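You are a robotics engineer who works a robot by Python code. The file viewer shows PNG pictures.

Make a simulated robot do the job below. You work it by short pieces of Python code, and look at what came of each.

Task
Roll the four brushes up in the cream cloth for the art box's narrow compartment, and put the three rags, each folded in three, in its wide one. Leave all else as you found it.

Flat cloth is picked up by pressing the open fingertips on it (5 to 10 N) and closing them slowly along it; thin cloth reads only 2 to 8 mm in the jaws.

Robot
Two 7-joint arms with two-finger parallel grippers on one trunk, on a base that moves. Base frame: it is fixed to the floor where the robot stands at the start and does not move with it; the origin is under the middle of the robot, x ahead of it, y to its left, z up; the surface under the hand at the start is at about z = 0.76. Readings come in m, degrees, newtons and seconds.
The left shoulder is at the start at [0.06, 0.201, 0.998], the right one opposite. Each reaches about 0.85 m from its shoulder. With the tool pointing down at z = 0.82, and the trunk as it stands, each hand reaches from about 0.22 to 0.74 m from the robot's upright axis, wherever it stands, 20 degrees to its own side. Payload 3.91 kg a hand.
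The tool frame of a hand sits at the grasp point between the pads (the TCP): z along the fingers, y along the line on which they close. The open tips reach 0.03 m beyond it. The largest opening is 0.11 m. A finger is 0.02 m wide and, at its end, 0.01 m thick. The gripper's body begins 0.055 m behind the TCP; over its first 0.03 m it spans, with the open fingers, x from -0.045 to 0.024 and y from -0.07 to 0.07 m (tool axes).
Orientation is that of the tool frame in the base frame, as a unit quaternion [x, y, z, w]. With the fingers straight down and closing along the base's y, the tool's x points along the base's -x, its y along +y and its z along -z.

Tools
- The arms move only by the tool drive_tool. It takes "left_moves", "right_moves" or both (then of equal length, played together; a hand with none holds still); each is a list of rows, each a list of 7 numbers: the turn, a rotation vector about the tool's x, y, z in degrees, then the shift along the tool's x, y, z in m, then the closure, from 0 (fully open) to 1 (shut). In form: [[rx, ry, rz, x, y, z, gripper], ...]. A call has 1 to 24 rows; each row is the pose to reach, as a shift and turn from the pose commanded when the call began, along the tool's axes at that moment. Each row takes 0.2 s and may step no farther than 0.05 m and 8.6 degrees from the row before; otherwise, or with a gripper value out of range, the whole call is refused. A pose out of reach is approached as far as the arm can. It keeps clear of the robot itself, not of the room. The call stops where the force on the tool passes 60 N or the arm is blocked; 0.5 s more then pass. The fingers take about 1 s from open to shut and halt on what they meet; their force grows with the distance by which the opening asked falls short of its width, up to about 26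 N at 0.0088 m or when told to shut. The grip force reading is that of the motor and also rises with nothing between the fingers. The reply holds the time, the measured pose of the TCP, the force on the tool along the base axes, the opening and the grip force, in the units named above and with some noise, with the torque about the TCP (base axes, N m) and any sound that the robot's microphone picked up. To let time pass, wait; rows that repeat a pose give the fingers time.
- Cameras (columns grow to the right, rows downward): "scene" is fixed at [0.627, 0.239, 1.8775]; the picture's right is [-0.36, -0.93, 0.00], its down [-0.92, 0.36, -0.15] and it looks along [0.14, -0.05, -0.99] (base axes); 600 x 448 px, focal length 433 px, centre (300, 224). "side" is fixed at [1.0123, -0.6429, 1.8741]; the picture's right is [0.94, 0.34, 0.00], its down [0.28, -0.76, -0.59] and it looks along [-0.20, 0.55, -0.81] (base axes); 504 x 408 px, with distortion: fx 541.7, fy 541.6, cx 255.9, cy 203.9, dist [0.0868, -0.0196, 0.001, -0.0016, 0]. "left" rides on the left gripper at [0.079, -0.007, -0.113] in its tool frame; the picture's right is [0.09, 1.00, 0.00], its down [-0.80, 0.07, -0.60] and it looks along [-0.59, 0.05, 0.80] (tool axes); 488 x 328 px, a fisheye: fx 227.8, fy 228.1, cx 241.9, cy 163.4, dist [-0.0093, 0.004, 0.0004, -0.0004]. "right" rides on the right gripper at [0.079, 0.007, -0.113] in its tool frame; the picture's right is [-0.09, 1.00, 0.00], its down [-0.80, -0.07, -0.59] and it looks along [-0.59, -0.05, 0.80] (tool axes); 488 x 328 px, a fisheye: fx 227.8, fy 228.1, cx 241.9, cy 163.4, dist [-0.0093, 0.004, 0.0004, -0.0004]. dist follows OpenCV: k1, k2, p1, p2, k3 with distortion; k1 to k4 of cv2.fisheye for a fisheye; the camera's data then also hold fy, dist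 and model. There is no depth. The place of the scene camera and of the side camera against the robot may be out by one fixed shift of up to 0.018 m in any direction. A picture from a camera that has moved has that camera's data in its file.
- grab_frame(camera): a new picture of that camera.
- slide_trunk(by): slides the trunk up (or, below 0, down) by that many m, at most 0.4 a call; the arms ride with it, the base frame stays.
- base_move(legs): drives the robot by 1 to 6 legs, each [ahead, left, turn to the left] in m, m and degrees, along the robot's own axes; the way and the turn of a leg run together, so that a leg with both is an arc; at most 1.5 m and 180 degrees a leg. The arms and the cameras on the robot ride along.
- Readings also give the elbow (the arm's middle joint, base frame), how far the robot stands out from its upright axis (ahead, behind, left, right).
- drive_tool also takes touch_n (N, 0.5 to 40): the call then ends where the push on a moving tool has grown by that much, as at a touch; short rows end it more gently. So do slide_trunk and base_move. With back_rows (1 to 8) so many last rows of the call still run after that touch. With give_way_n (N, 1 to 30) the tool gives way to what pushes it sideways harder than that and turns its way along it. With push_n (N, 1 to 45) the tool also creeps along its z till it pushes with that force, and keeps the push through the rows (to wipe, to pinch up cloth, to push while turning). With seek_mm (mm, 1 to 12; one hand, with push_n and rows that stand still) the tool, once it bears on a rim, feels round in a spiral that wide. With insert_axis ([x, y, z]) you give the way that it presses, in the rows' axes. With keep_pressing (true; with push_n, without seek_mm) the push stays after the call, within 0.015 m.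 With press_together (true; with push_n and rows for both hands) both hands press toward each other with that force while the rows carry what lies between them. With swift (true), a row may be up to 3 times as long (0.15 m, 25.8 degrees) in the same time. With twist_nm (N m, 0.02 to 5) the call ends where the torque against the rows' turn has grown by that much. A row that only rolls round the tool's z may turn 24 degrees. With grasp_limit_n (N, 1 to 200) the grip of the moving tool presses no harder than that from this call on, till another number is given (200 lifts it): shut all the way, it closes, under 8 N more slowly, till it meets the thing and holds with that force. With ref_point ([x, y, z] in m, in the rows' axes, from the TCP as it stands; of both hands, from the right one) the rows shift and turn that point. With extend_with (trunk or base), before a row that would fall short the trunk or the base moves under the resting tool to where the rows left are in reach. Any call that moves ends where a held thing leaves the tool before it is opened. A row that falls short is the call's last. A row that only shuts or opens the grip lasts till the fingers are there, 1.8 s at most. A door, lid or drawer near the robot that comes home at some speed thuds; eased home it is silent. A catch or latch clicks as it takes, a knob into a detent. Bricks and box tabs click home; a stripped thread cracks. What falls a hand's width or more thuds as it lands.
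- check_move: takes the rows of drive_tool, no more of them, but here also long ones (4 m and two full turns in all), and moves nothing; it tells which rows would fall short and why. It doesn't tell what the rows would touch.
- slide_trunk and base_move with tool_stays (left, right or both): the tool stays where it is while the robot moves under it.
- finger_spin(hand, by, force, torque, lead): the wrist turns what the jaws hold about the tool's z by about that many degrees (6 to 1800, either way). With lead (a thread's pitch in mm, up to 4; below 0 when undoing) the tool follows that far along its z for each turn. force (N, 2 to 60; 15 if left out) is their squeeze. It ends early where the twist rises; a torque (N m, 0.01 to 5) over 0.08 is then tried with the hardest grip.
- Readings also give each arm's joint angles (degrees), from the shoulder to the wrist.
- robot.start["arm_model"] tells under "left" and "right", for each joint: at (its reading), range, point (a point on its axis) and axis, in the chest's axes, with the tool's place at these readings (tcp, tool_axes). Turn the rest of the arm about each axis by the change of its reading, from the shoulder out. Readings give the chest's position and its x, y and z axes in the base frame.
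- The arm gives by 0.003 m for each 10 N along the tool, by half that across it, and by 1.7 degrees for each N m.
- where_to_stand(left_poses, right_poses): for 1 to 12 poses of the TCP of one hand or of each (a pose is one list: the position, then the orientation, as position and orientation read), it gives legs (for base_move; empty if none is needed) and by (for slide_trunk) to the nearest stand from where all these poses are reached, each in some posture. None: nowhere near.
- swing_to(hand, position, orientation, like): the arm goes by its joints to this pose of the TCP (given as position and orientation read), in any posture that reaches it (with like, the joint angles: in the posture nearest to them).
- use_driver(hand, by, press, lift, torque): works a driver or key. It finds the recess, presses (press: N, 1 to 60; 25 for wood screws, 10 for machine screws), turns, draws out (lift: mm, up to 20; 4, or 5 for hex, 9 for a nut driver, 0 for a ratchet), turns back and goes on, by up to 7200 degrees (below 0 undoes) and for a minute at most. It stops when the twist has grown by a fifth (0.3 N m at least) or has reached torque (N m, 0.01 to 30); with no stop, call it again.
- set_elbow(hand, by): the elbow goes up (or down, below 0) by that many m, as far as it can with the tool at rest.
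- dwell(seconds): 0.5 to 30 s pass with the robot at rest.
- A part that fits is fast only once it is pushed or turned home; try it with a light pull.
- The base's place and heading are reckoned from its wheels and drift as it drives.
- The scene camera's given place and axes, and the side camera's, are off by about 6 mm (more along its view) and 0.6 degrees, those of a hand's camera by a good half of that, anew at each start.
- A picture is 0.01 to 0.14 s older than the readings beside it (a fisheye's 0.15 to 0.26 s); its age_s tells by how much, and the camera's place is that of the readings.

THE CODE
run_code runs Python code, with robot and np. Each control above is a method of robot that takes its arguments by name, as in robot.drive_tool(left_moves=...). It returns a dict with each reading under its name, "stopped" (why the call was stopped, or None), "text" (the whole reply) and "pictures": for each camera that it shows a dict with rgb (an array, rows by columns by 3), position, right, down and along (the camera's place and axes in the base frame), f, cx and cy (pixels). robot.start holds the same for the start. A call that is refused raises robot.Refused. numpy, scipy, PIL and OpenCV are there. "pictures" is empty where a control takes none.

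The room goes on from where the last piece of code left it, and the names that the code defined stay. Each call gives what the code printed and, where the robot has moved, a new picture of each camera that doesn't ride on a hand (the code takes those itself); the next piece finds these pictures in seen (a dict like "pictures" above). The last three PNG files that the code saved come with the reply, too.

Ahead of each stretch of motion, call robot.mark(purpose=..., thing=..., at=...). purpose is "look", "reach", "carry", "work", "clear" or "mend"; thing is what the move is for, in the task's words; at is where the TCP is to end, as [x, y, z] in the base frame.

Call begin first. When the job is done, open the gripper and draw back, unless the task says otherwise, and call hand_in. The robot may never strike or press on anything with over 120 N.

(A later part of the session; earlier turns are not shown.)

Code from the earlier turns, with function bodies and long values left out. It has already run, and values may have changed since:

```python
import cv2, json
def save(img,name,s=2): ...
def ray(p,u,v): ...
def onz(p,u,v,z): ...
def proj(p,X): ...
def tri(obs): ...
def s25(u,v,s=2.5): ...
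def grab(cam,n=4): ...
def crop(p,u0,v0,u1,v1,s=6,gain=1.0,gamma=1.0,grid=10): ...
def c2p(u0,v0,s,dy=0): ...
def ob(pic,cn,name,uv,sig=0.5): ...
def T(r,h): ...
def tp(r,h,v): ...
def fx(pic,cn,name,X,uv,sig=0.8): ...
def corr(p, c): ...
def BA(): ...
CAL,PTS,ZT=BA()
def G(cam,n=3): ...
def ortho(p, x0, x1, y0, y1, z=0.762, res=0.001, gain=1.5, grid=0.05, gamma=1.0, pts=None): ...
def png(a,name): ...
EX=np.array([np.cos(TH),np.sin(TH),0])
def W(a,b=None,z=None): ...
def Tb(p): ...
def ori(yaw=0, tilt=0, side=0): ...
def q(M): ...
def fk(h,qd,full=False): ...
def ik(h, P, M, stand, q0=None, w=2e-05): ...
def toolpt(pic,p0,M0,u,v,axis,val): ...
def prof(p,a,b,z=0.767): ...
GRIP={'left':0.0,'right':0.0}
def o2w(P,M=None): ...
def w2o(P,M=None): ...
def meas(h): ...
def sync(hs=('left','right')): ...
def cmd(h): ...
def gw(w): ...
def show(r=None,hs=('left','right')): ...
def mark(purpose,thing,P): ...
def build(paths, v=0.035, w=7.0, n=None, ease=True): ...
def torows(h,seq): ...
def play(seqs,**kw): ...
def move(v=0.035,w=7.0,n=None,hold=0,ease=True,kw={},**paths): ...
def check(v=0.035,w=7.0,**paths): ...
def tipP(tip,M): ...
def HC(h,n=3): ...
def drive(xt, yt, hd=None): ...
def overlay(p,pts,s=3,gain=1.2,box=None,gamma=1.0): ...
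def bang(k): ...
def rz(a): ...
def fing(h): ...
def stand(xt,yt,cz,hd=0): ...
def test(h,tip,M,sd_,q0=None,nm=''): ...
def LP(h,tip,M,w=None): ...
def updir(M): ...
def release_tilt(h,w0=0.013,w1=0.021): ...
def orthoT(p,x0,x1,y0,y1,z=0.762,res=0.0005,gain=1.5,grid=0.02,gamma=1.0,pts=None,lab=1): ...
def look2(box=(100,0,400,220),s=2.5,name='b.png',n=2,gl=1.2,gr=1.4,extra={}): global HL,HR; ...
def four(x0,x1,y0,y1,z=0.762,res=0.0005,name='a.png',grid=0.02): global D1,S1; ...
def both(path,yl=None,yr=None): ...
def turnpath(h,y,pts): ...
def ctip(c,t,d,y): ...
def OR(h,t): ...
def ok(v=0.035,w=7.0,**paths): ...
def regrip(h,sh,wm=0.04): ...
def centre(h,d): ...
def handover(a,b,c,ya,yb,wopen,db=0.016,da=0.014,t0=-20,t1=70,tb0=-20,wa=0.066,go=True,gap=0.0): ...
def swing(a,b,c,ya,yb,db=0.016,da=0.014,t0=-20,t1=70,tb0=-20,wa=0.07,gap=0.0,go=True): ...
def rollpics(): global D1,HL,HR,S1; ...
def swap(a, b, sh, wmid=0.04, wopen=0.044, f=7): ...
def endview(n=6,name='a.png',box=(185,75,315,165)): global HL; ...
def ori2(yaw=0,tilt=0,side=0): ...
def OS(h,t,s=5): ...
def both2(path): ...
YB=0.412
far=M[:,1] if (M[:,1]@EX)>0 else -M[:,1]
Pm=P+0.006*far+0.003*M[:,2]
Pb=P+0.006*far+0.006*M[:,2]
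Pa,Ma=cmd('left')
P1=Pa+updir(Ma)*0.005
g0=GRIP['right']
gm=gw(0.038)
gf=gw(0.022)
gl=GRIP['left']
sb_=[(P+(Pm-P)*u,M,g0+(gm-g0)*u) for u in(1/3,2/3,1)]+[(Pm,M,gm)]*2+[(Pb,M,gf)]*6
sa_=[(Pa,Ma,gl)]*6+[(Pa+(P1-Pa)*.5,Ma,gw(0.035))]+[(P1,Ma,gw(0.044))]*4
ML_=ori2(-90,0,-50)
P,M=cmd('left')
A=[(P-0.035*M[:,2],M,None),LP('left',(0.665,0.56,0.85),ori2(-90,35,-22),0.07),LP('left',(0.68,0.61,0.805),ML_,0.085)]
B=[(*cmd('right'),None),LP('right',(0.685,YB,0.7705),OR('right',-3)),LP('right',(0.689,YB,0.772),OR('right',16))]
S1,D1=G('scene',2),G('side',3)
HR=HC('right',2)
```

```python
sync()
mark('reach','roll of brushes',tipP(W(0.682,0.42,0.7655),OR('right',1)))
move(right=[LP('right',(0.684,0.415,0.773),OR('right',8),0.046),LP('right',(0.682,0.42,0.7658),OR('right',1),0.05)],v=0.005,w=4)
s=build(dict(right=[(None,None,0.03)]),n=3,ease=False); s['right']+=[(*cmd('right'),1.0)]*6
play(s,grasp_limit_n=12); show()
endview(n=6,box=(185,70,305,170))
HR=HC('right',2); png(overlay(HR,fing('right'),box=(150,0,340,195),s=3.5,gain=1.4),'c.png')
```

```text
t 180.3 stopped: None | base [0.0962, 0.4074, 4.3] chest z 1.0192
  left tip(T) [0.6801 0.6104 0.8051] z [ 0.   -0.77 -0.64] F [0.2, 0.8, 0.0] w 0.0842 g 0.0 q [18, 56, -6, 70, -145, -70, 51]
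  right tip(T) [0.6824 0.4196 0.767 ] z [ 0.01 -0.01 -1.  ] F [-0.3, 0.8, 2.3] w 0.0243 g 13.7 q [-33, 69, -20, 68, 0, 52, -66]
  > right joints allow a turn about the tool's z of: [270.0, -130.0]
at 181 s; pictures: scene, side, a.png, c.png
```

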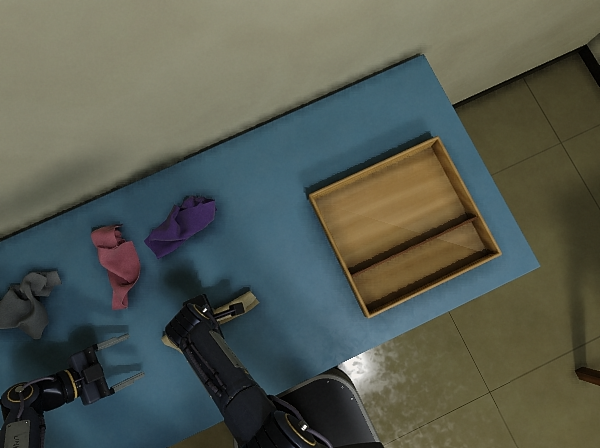

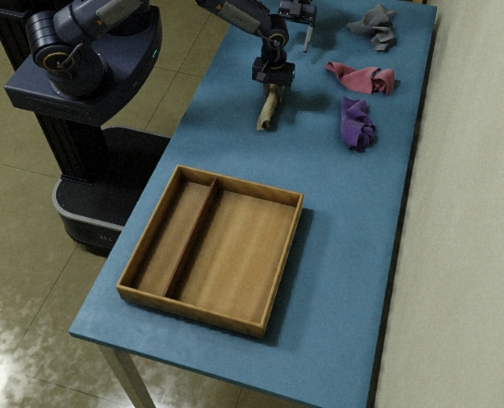

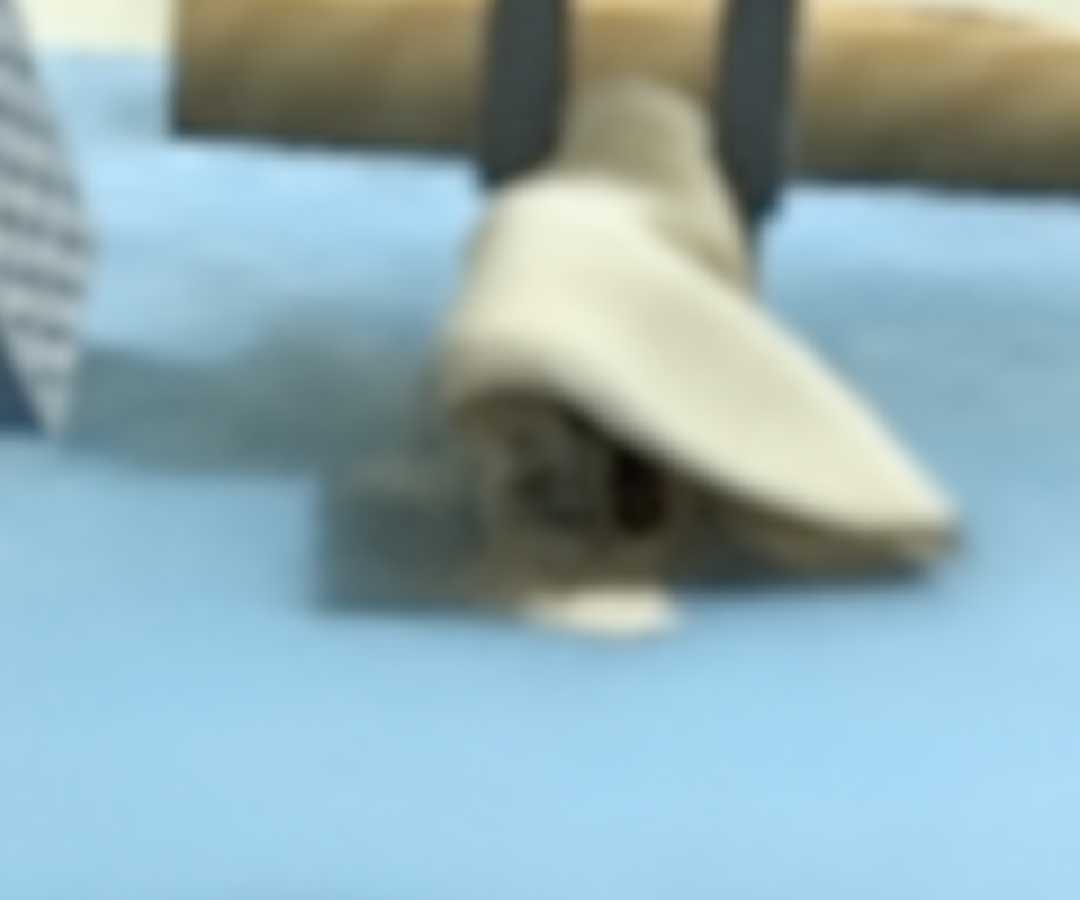

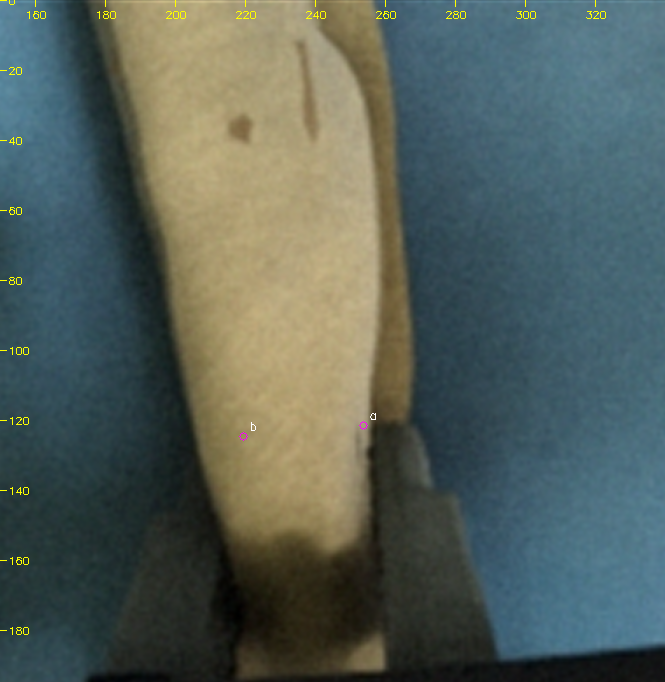

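```python
sync()
mark('carry','roll of brushes',tipP(W(0.585,-0.105,0.773),OR('right',4)))
move(right=[LP('right',(0.684,0.42,0.80),OR('right',4))],v=0.008,kw=dict(grasp_limit_n=10)); show()
endview(n=4,box=(185,80,305,180))
S1,D1=G('scene',2),G('side',3)
png(np.hstack([orthoT(S1,0.54,0.78,0.24,0.60,z=0.81,gain=1.6)[:480],cv2.resize(crop(D1,235,70,295,130,s=8,gain=1.5),(480,480))]),'b.png')
```

```text
t 182.5 stopped: None | base [0.0962, 0.4074, 4.3] chest z 1.0192
  left tip(T) [0.6802 0.6104 0.8051] z [ 0.   -0.77 -0.64] F [0.3, 0.7, 0.2] w 0.0842 g 0.0 q [18, 56, -6, 70, -145, -70, 51]
  right tip(T) [0.6837 0.4204 0.7996] z [ 0.07  0.01 -1.  ] F [-0.4, 0.4, -0.4] w 0.0159 g 9.7 q [-35, 64, -21, 72, -1, 50, -65]
  > right joints allow a turn about the tool's z of: [270.0, -130.0]
at 183 s; pictures: scene, side, a.png, b.png
```

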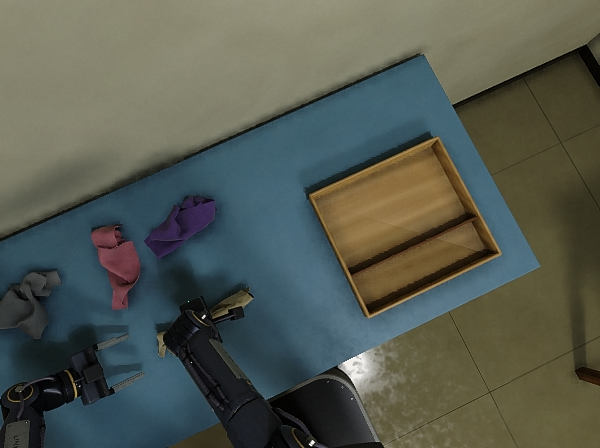

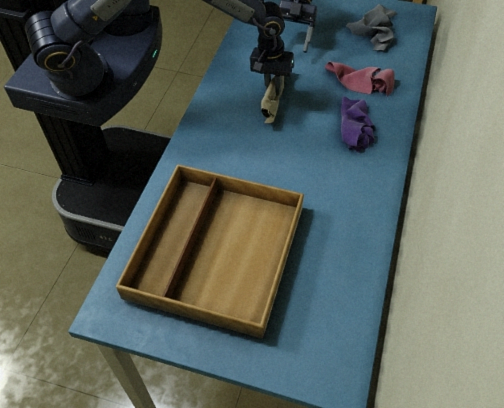

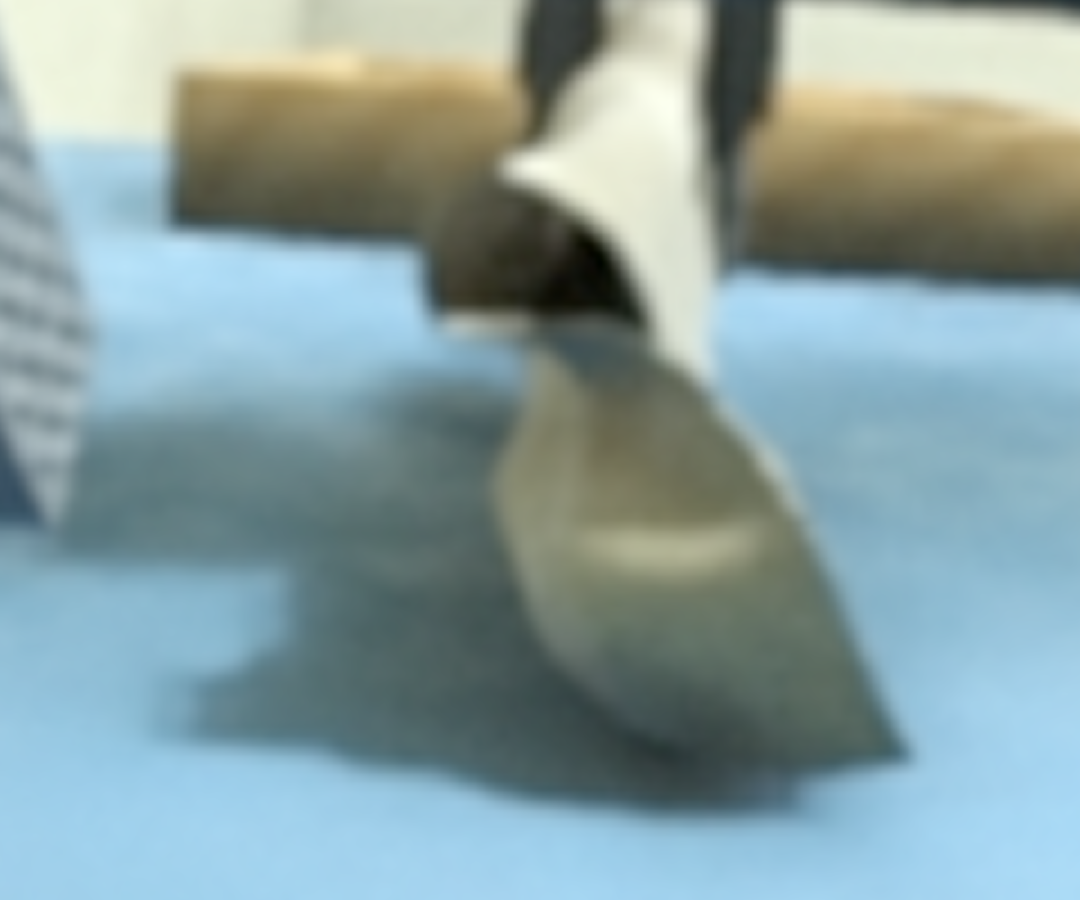

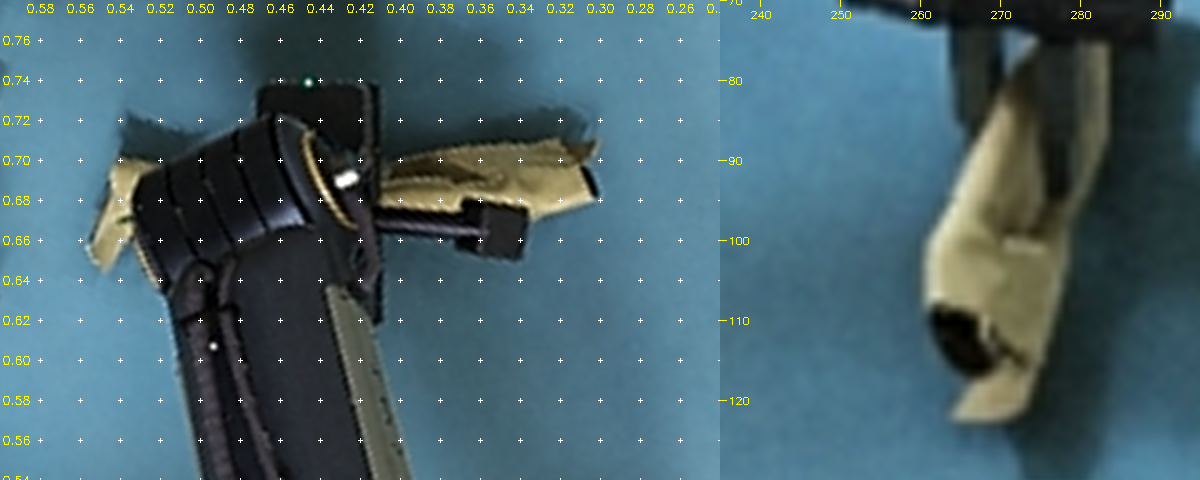

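```python
HL,HR=HC('left',10),HC('right',4); S1,D1=G('scene',4),G('side',6)
png(np.hstack([crop(HL,200,80,290,185,s=8,gain=2.6,gamma=.7,grid=0)[::-1,::-1],crop(D1,245,60,300,130,s=12,gain=1.8,gamma=.8)]).copy(),'a.png')
png(np.hstack([crop(HR,160,0,320,195,s=4,gain=1.4),crop(S1,145,275,265,372.5,s=8,gain=1.8)[:,:800]]),'b.png')
```

```text
at 183 s; pictures: a.png, b.png
```

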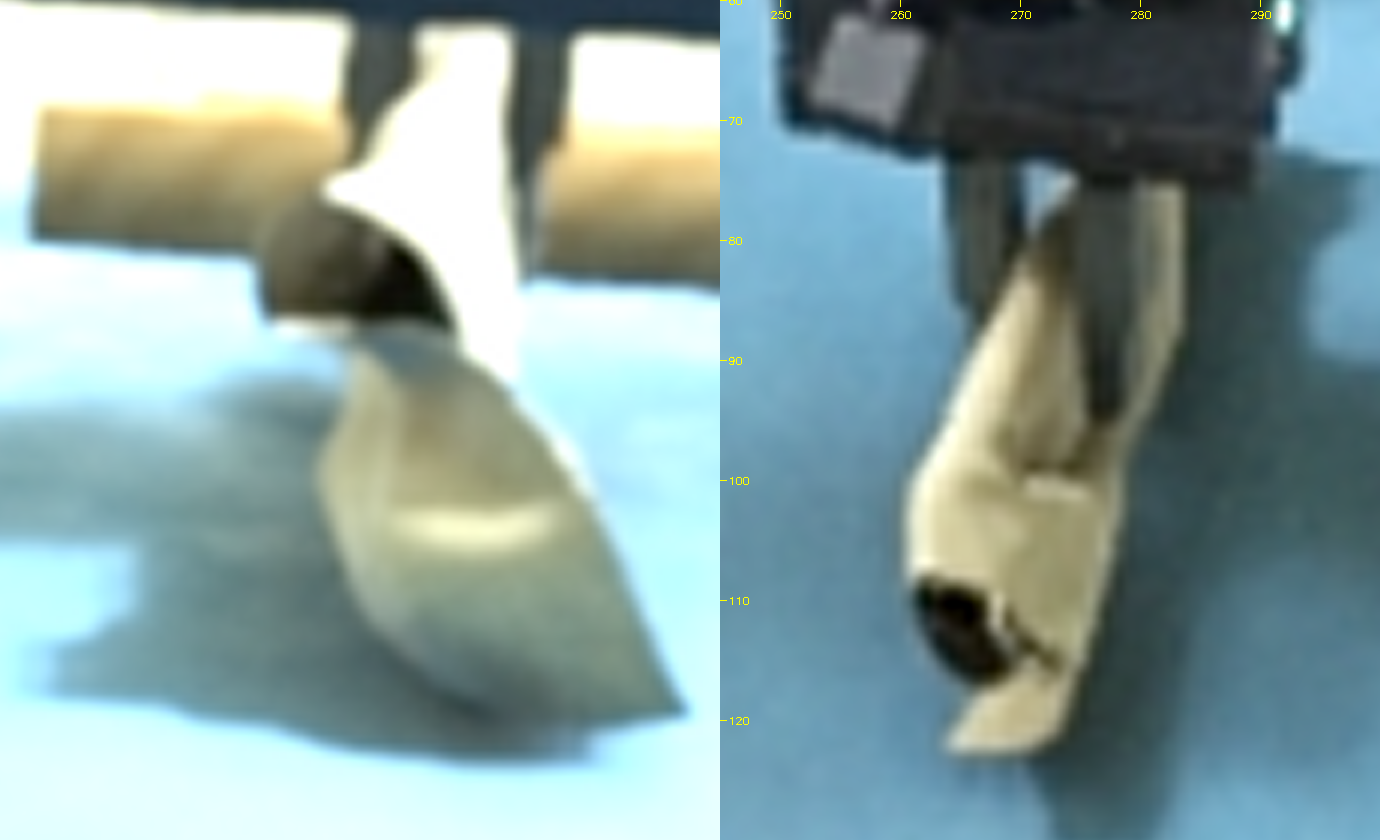

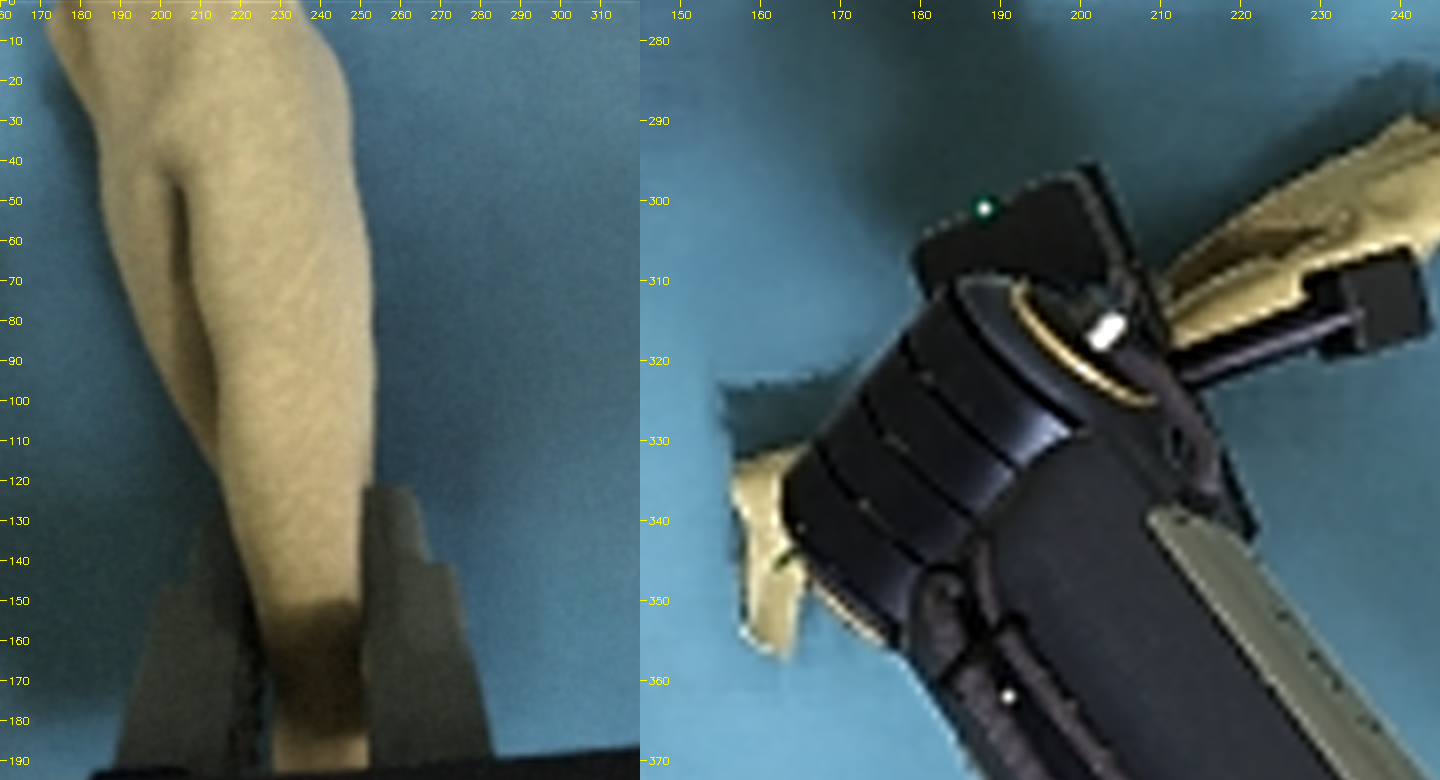

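```python
sync(); MBx=rz(-3)@OR('right',2)
pa=dict(right=[LP('right',(0.675,0.38,0.85),OR('right',4)),LP('right',(0.63,0.17,0.885),rz(-1)@OR('right',3)),LP('right',(0.59,-0.105,0.875),MBx)])
mark('carry','roll of brushes',tipP(W(0.582,-0.105,0.773),MBx))
if ok(**pa,v=[0.02,0.032,0.032]): move(**pa,v=[0.02,0.032,0.032]); show()
HR=HC('right',3); S1,D1=G('scene',3),G('side',3)
BX={'n1':W(0.5251,-0.1,0.8175),'n2':W(0.5251,-0.2,0.8175),'d1':W(0.6285,-0.1,0.812),'d2':W(0.628,-0.2,0.812)}
png(overlay(HR,{**PTS,**BX,**fing('right')},box=(60,0,440,200),s=3.5,gain=1.4),'a.png')
png(np.hstack([orthoT(S1,0.48,0.70,-0.32,0.12,z=0.85,gain=1.8,res=0.0006)[:366],cv2.resize(crop(D1,100,140,260,310,s=4,gain=1.5),(344,366))]),'b.png')
png(crop(D1,100,140,260,310,s=6,gain=1.5),'c.png')
```

```text
20 rows: every row is in reach
t 187.5 stopped: None | base [0.0962, 0.4074, 4.3] chest z 1.0188
  left tip(T) [0.6801 0.6094 0.8054] z [ 0.   -0.76 -0.64] F [0.2, 0.8, -0.1] w 0.0842 g 0.1 q [18, 56, -6, 70, -145, -70, 51]
  right tip(T) [ 0.59   -0.1053  0.8749] z [ 0.03  0.   -1.  ] F [-0.4, 0.2, -0.5] w 0.0159 g 9.8 q [16, 33, -27, 77, 0, 58, -124]
  > right joints allow a turn about the tool's z of: [330.0, -60.0]
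at 188 s; pictures: scene, side, a.png, b.png, c.png
```

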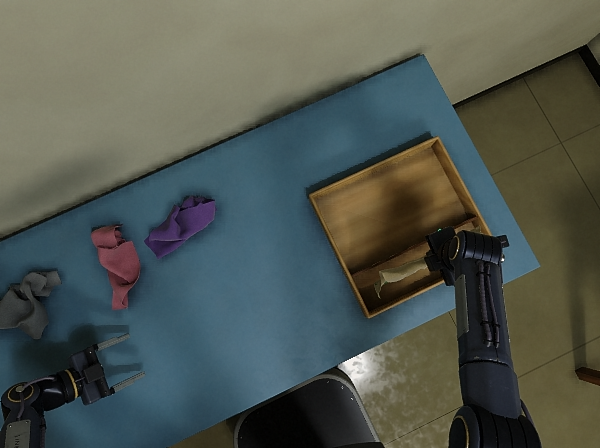

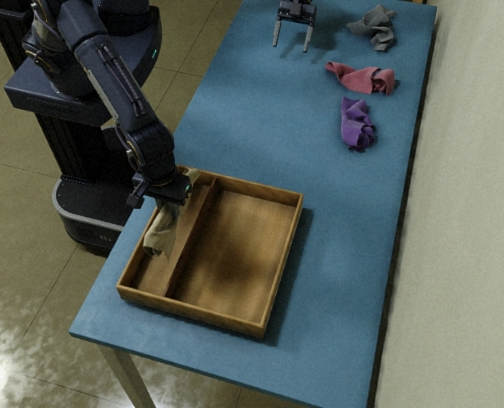

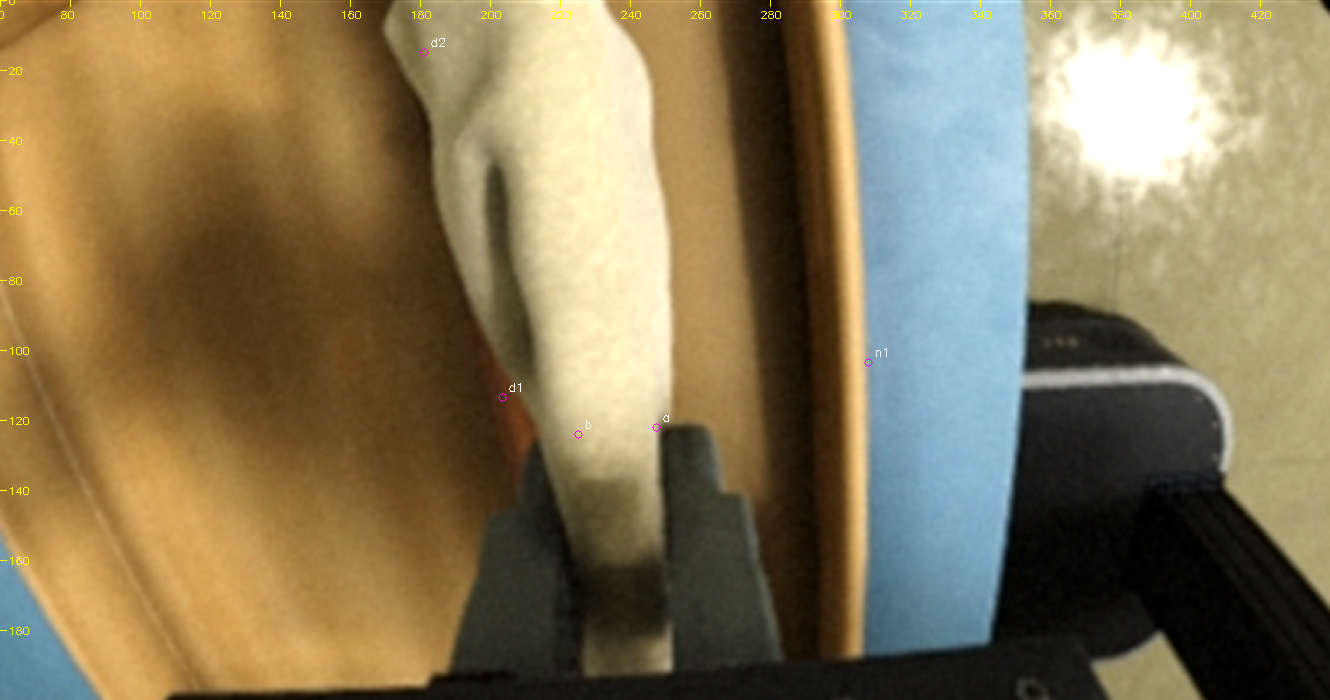

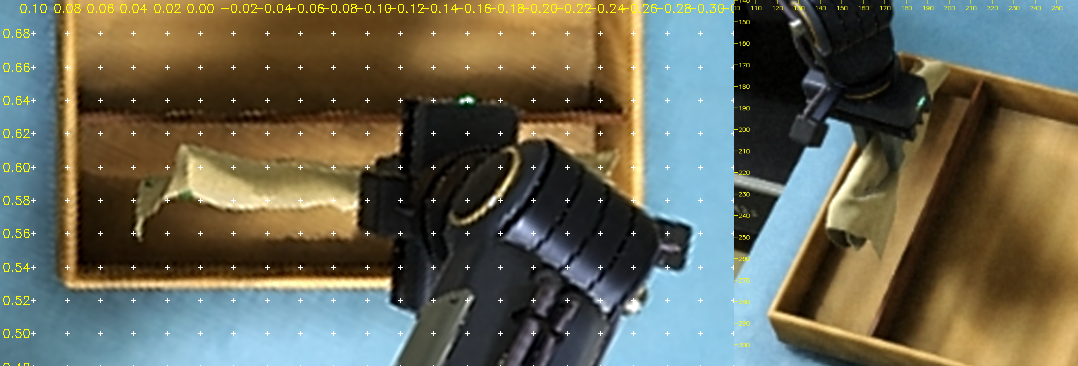

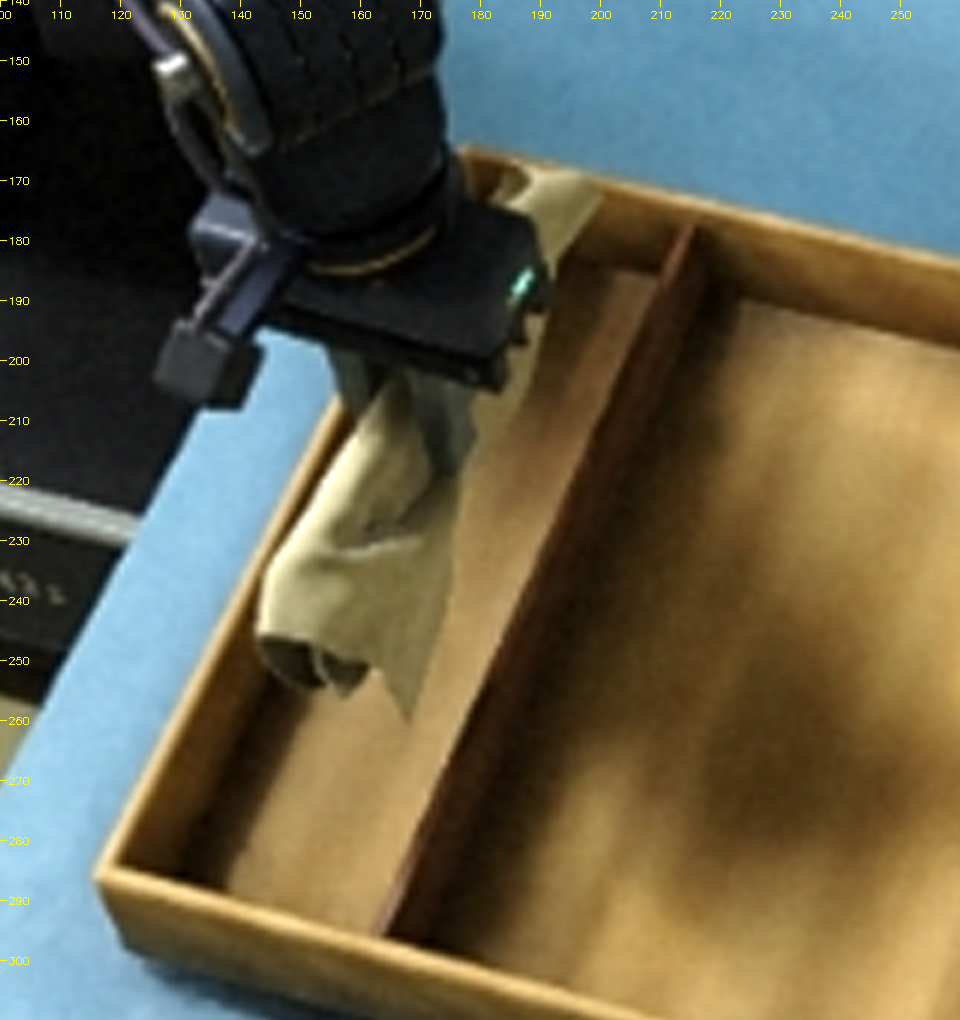

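```python
sync()
def MX(t): return rz(-3)@OR('right',t)
move(right=[LP('right',(0.584,-0.105,0.835),MX(2)),LP('right',(0.566,-0.105,0.808),MX(0)),LP('right',(0.574,-0.105,0.783),MX(-6))],v=[0.015,0.01,0.008])
move(right=[LP('right',(0.579,-0.105,0.768),MX(-8))],v=0.004,ease=False,kw=dict(touch_n=2)); show()
HR=HC('right',2); S1,D1=G('scene',3),G('side',3)
png(overlay(HR,{**fing('right')},box=(100,0,400,200),s=3,gain=1.4),'a.png')
png(np.hstack([crop(S1,335,210,485,320,s=5,gain=2.0)[:550],crop(D1,110,155,250,310,s=550/155,gain=1.5)[:550]]),'b.png')
```

```text
t 191.2 stopped: stopped in row 3 (right hand): the force on the tool changed by as much as was asked; the commanded pose now lies on the row's line, as far along as the tool got | base [0.0962, 0.4074, 4.3] chest z 1.0182
  left tip(T) [0.6801 0.6095 0.8053] z [ 0.   -0.77 -0.64] F [0.0, 0.9, -0.2] w 0.0842 g 0.0 q [18, 56, -6, 70, -145, -70, 51]
  right tip(T) [ 0.5746 -0.1051  0.7808] z [-0.11 -0.   -0.99] F [-0.3, 0.0, 1.5] w 0.0154 g 8.2 q [19, 46, -28, 75, 0, 56, -124]
  > right joints allow a turn about the tool's z of: [330.0, -70.0]
at 191 s; pictures: scene, side, a.png, b.png
```

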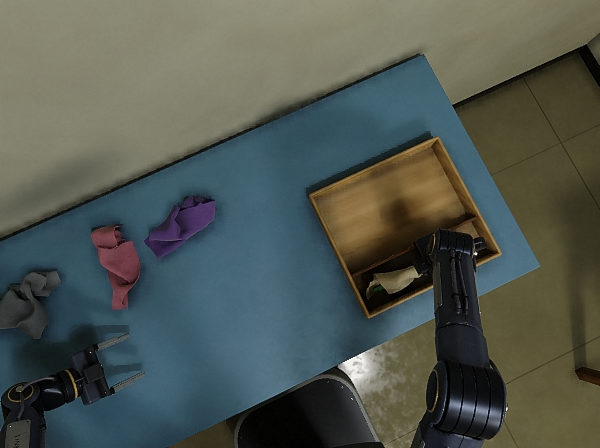

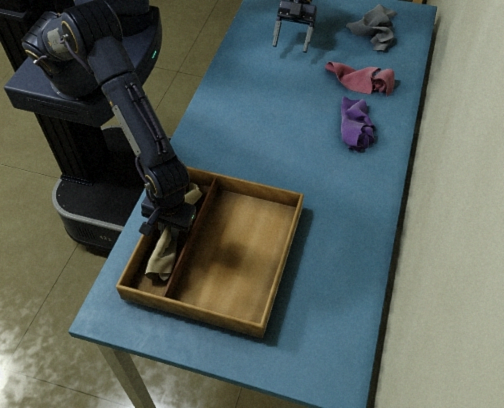

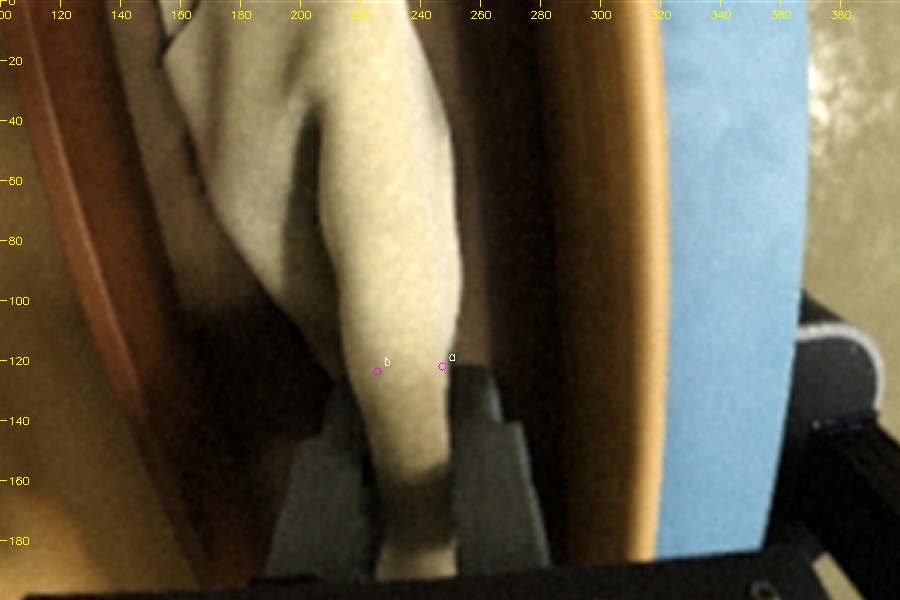

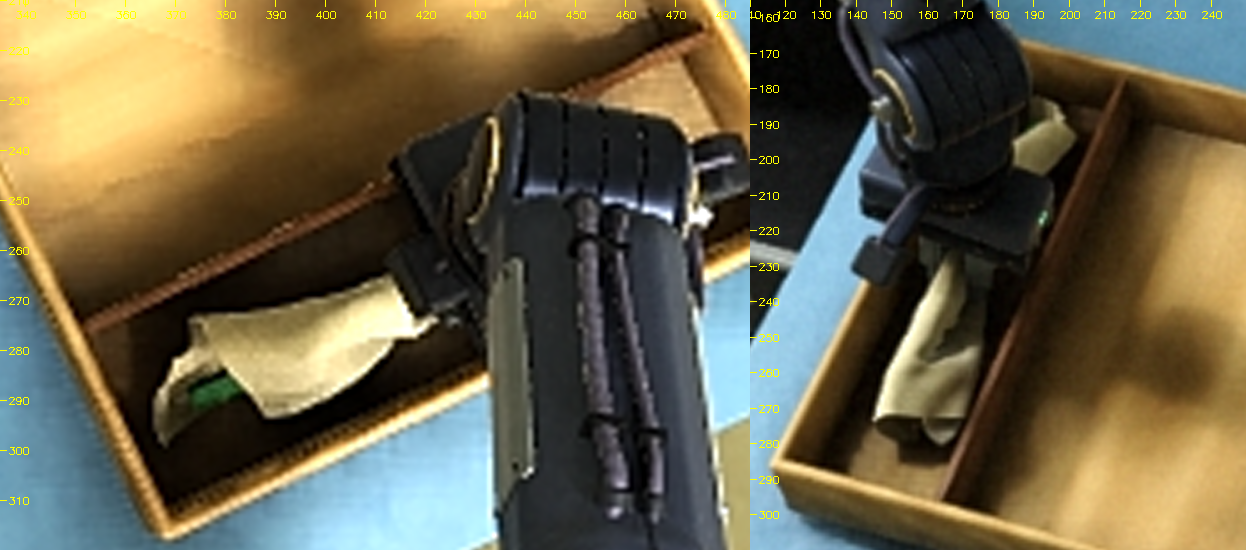

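```python
sync(); GRIP['right']=gw(0.0154)
mark('clear','roll of brushes',tipP(W(0.575,-0.105,0.86),MX(-3)))
move(right=[LP('right',(0.576,-0.105,0.779),MX(-6),0.046)],n=8,hold=2,ease=False)
pa=dict(right=[LP('right',(0.579,-0.105,0.83),MX(-3),0.05),LP('right',(0.60,0.02,0.89),ori(90,0),0.05),LP('right',(0.63,0.17,0.90),ori(90,0),0.04)])
move(right=pa['right'][:1],v=0.01); show()
HR=HC('right',2); png(overlay(HR,{**fing('right')},box=(100,0,400,200),s=3,gain=1.4),'a.png')
S1,D1=G('scene',4),G('side',4)
png(np.hstack([crop(S1,335,210,485,320,s=5,gain=2.0)[:550],crop(D1,110,155,250,310,s=550/155,gain=1.5)[:550]]),'b.png')
```

```text
t 195.1 stopped: None | base [0.0962, 0.4074, 4.3] chest z 1.0183
  left tip(T) [0.68   0.6094 0.8055] z [ 0.   -0.76 -0.64] F [0.2, 0.9, 0.0] w 0.0842 g 0.0 q [18, 56, -6, 70, -145, -70, 51]
  right tip(T) [ 0.5784 -0.1052  0.8298] z [-0.06  0.01 -1.  ] F [-0.4, 0.1, 0.2] w 0.0489 g 0.1 q [18, 39, -27, 76, 0, 58, -124]
  > right joints allow a turn about the tool's z of: [330.0, -60.0]
at 195 s; pictures: scene, side, a.png, b.png
```

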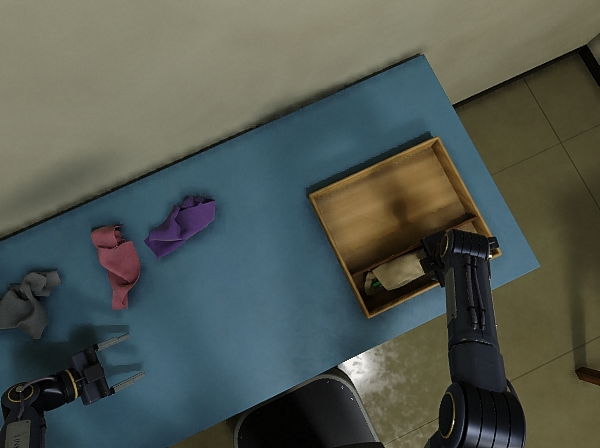

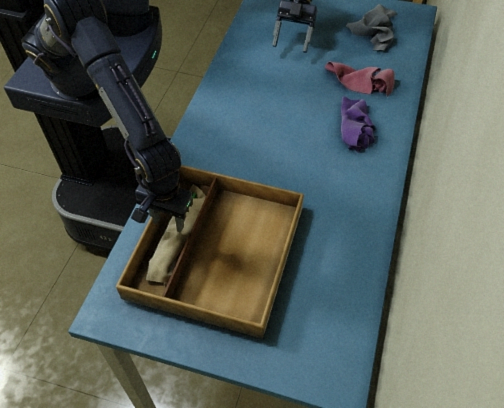

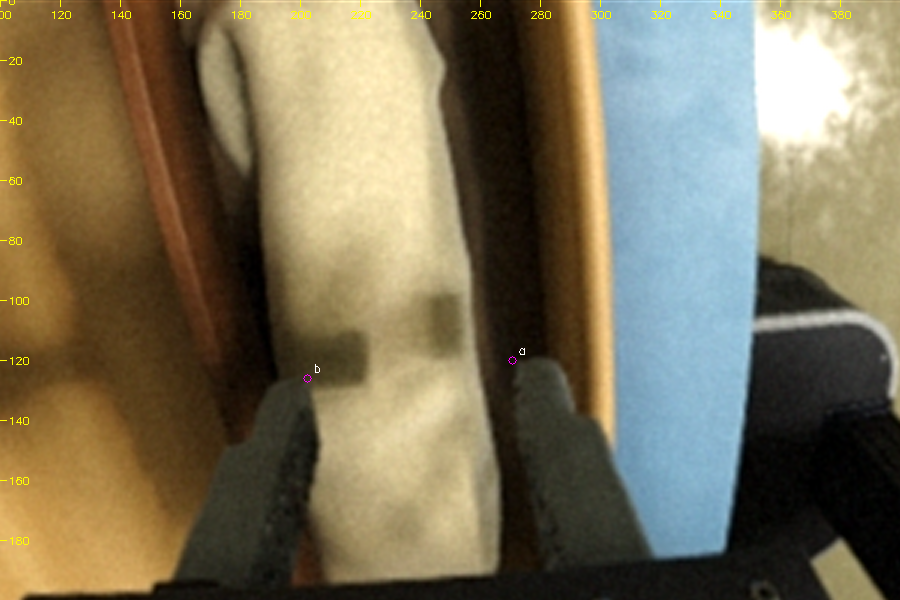

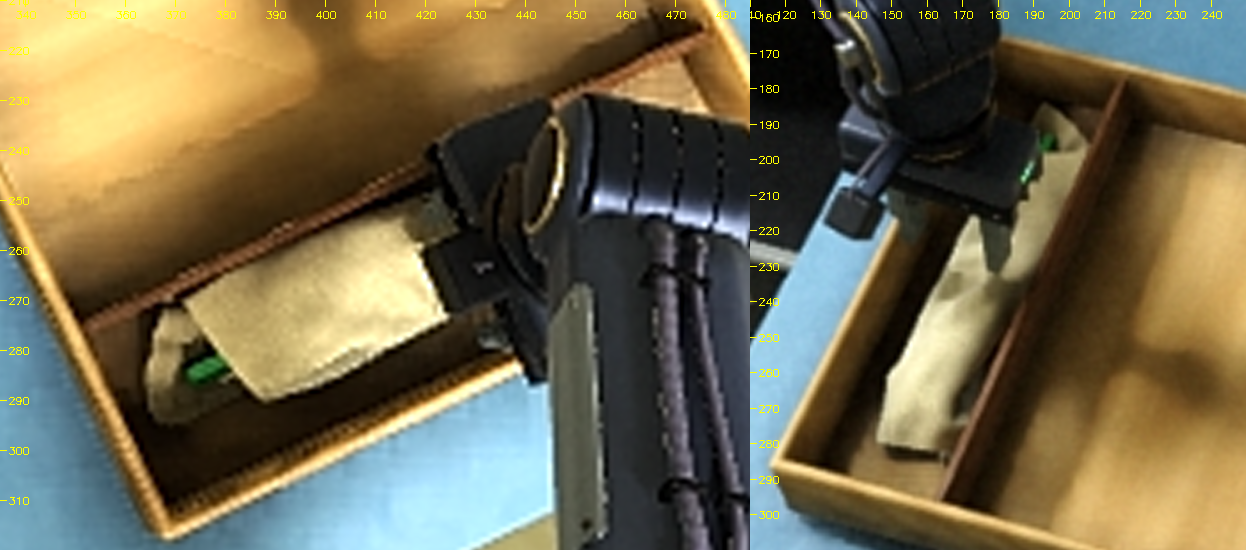

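```python
sync()
mark('mend','green brush',tipP(W(0.59,0.05,0.78),ori(90,0)))
move(right=[LP('right',(0.583,-0.03,0.85),ori(90,0),0.04),LP('right',(0.588,0.055,0.85),ori(90,0),0.03)],v=0.025); show()
HR=HC('right',5); S1,D1=G('scene',4),G('side',6)
png(crop(HR,140,0,340,170,s=6,gain=1.5,gamma=.8),'a.png')
png(np.vstack([orthoT(p,0.51,0.65,-0.30,0.10,z=0.782,gain=g,res=0.0004,gamma=.8) for p,g in ((S1,2.0),(D1,1.5),(HR,1.4))]),'b.png')
png(crop(D1,135,175,225,300,s=9,gain=1.6,gamma=.8),'c.png')
```

```text
t 197.4 stopped: None | base [0.0962, 0.4074, 4.3] chest z 1.0181
  left tip(T) [0.6801 0.6097 0.8053] z [ 0.   -0.77 -0.64] F [-0.1, 0.7, 0.3] w 0.0842 g 0.1 q [18, 56, -6, 70, -145, -70, 51]
  right tip(T) [0.5875 0.0555 0.849 ] z [ 0. -0. -1.] F [-0.2, 0.3, 0.3] w 0.0297 g 0.0 q [-5, 32, -29, 97, -6, 48, -106]
  > right joints allow a turn about the tool's z of: [330.0, -80.0]
at 197 s; pictures: scene, side, a.png, b.png, c.png
```

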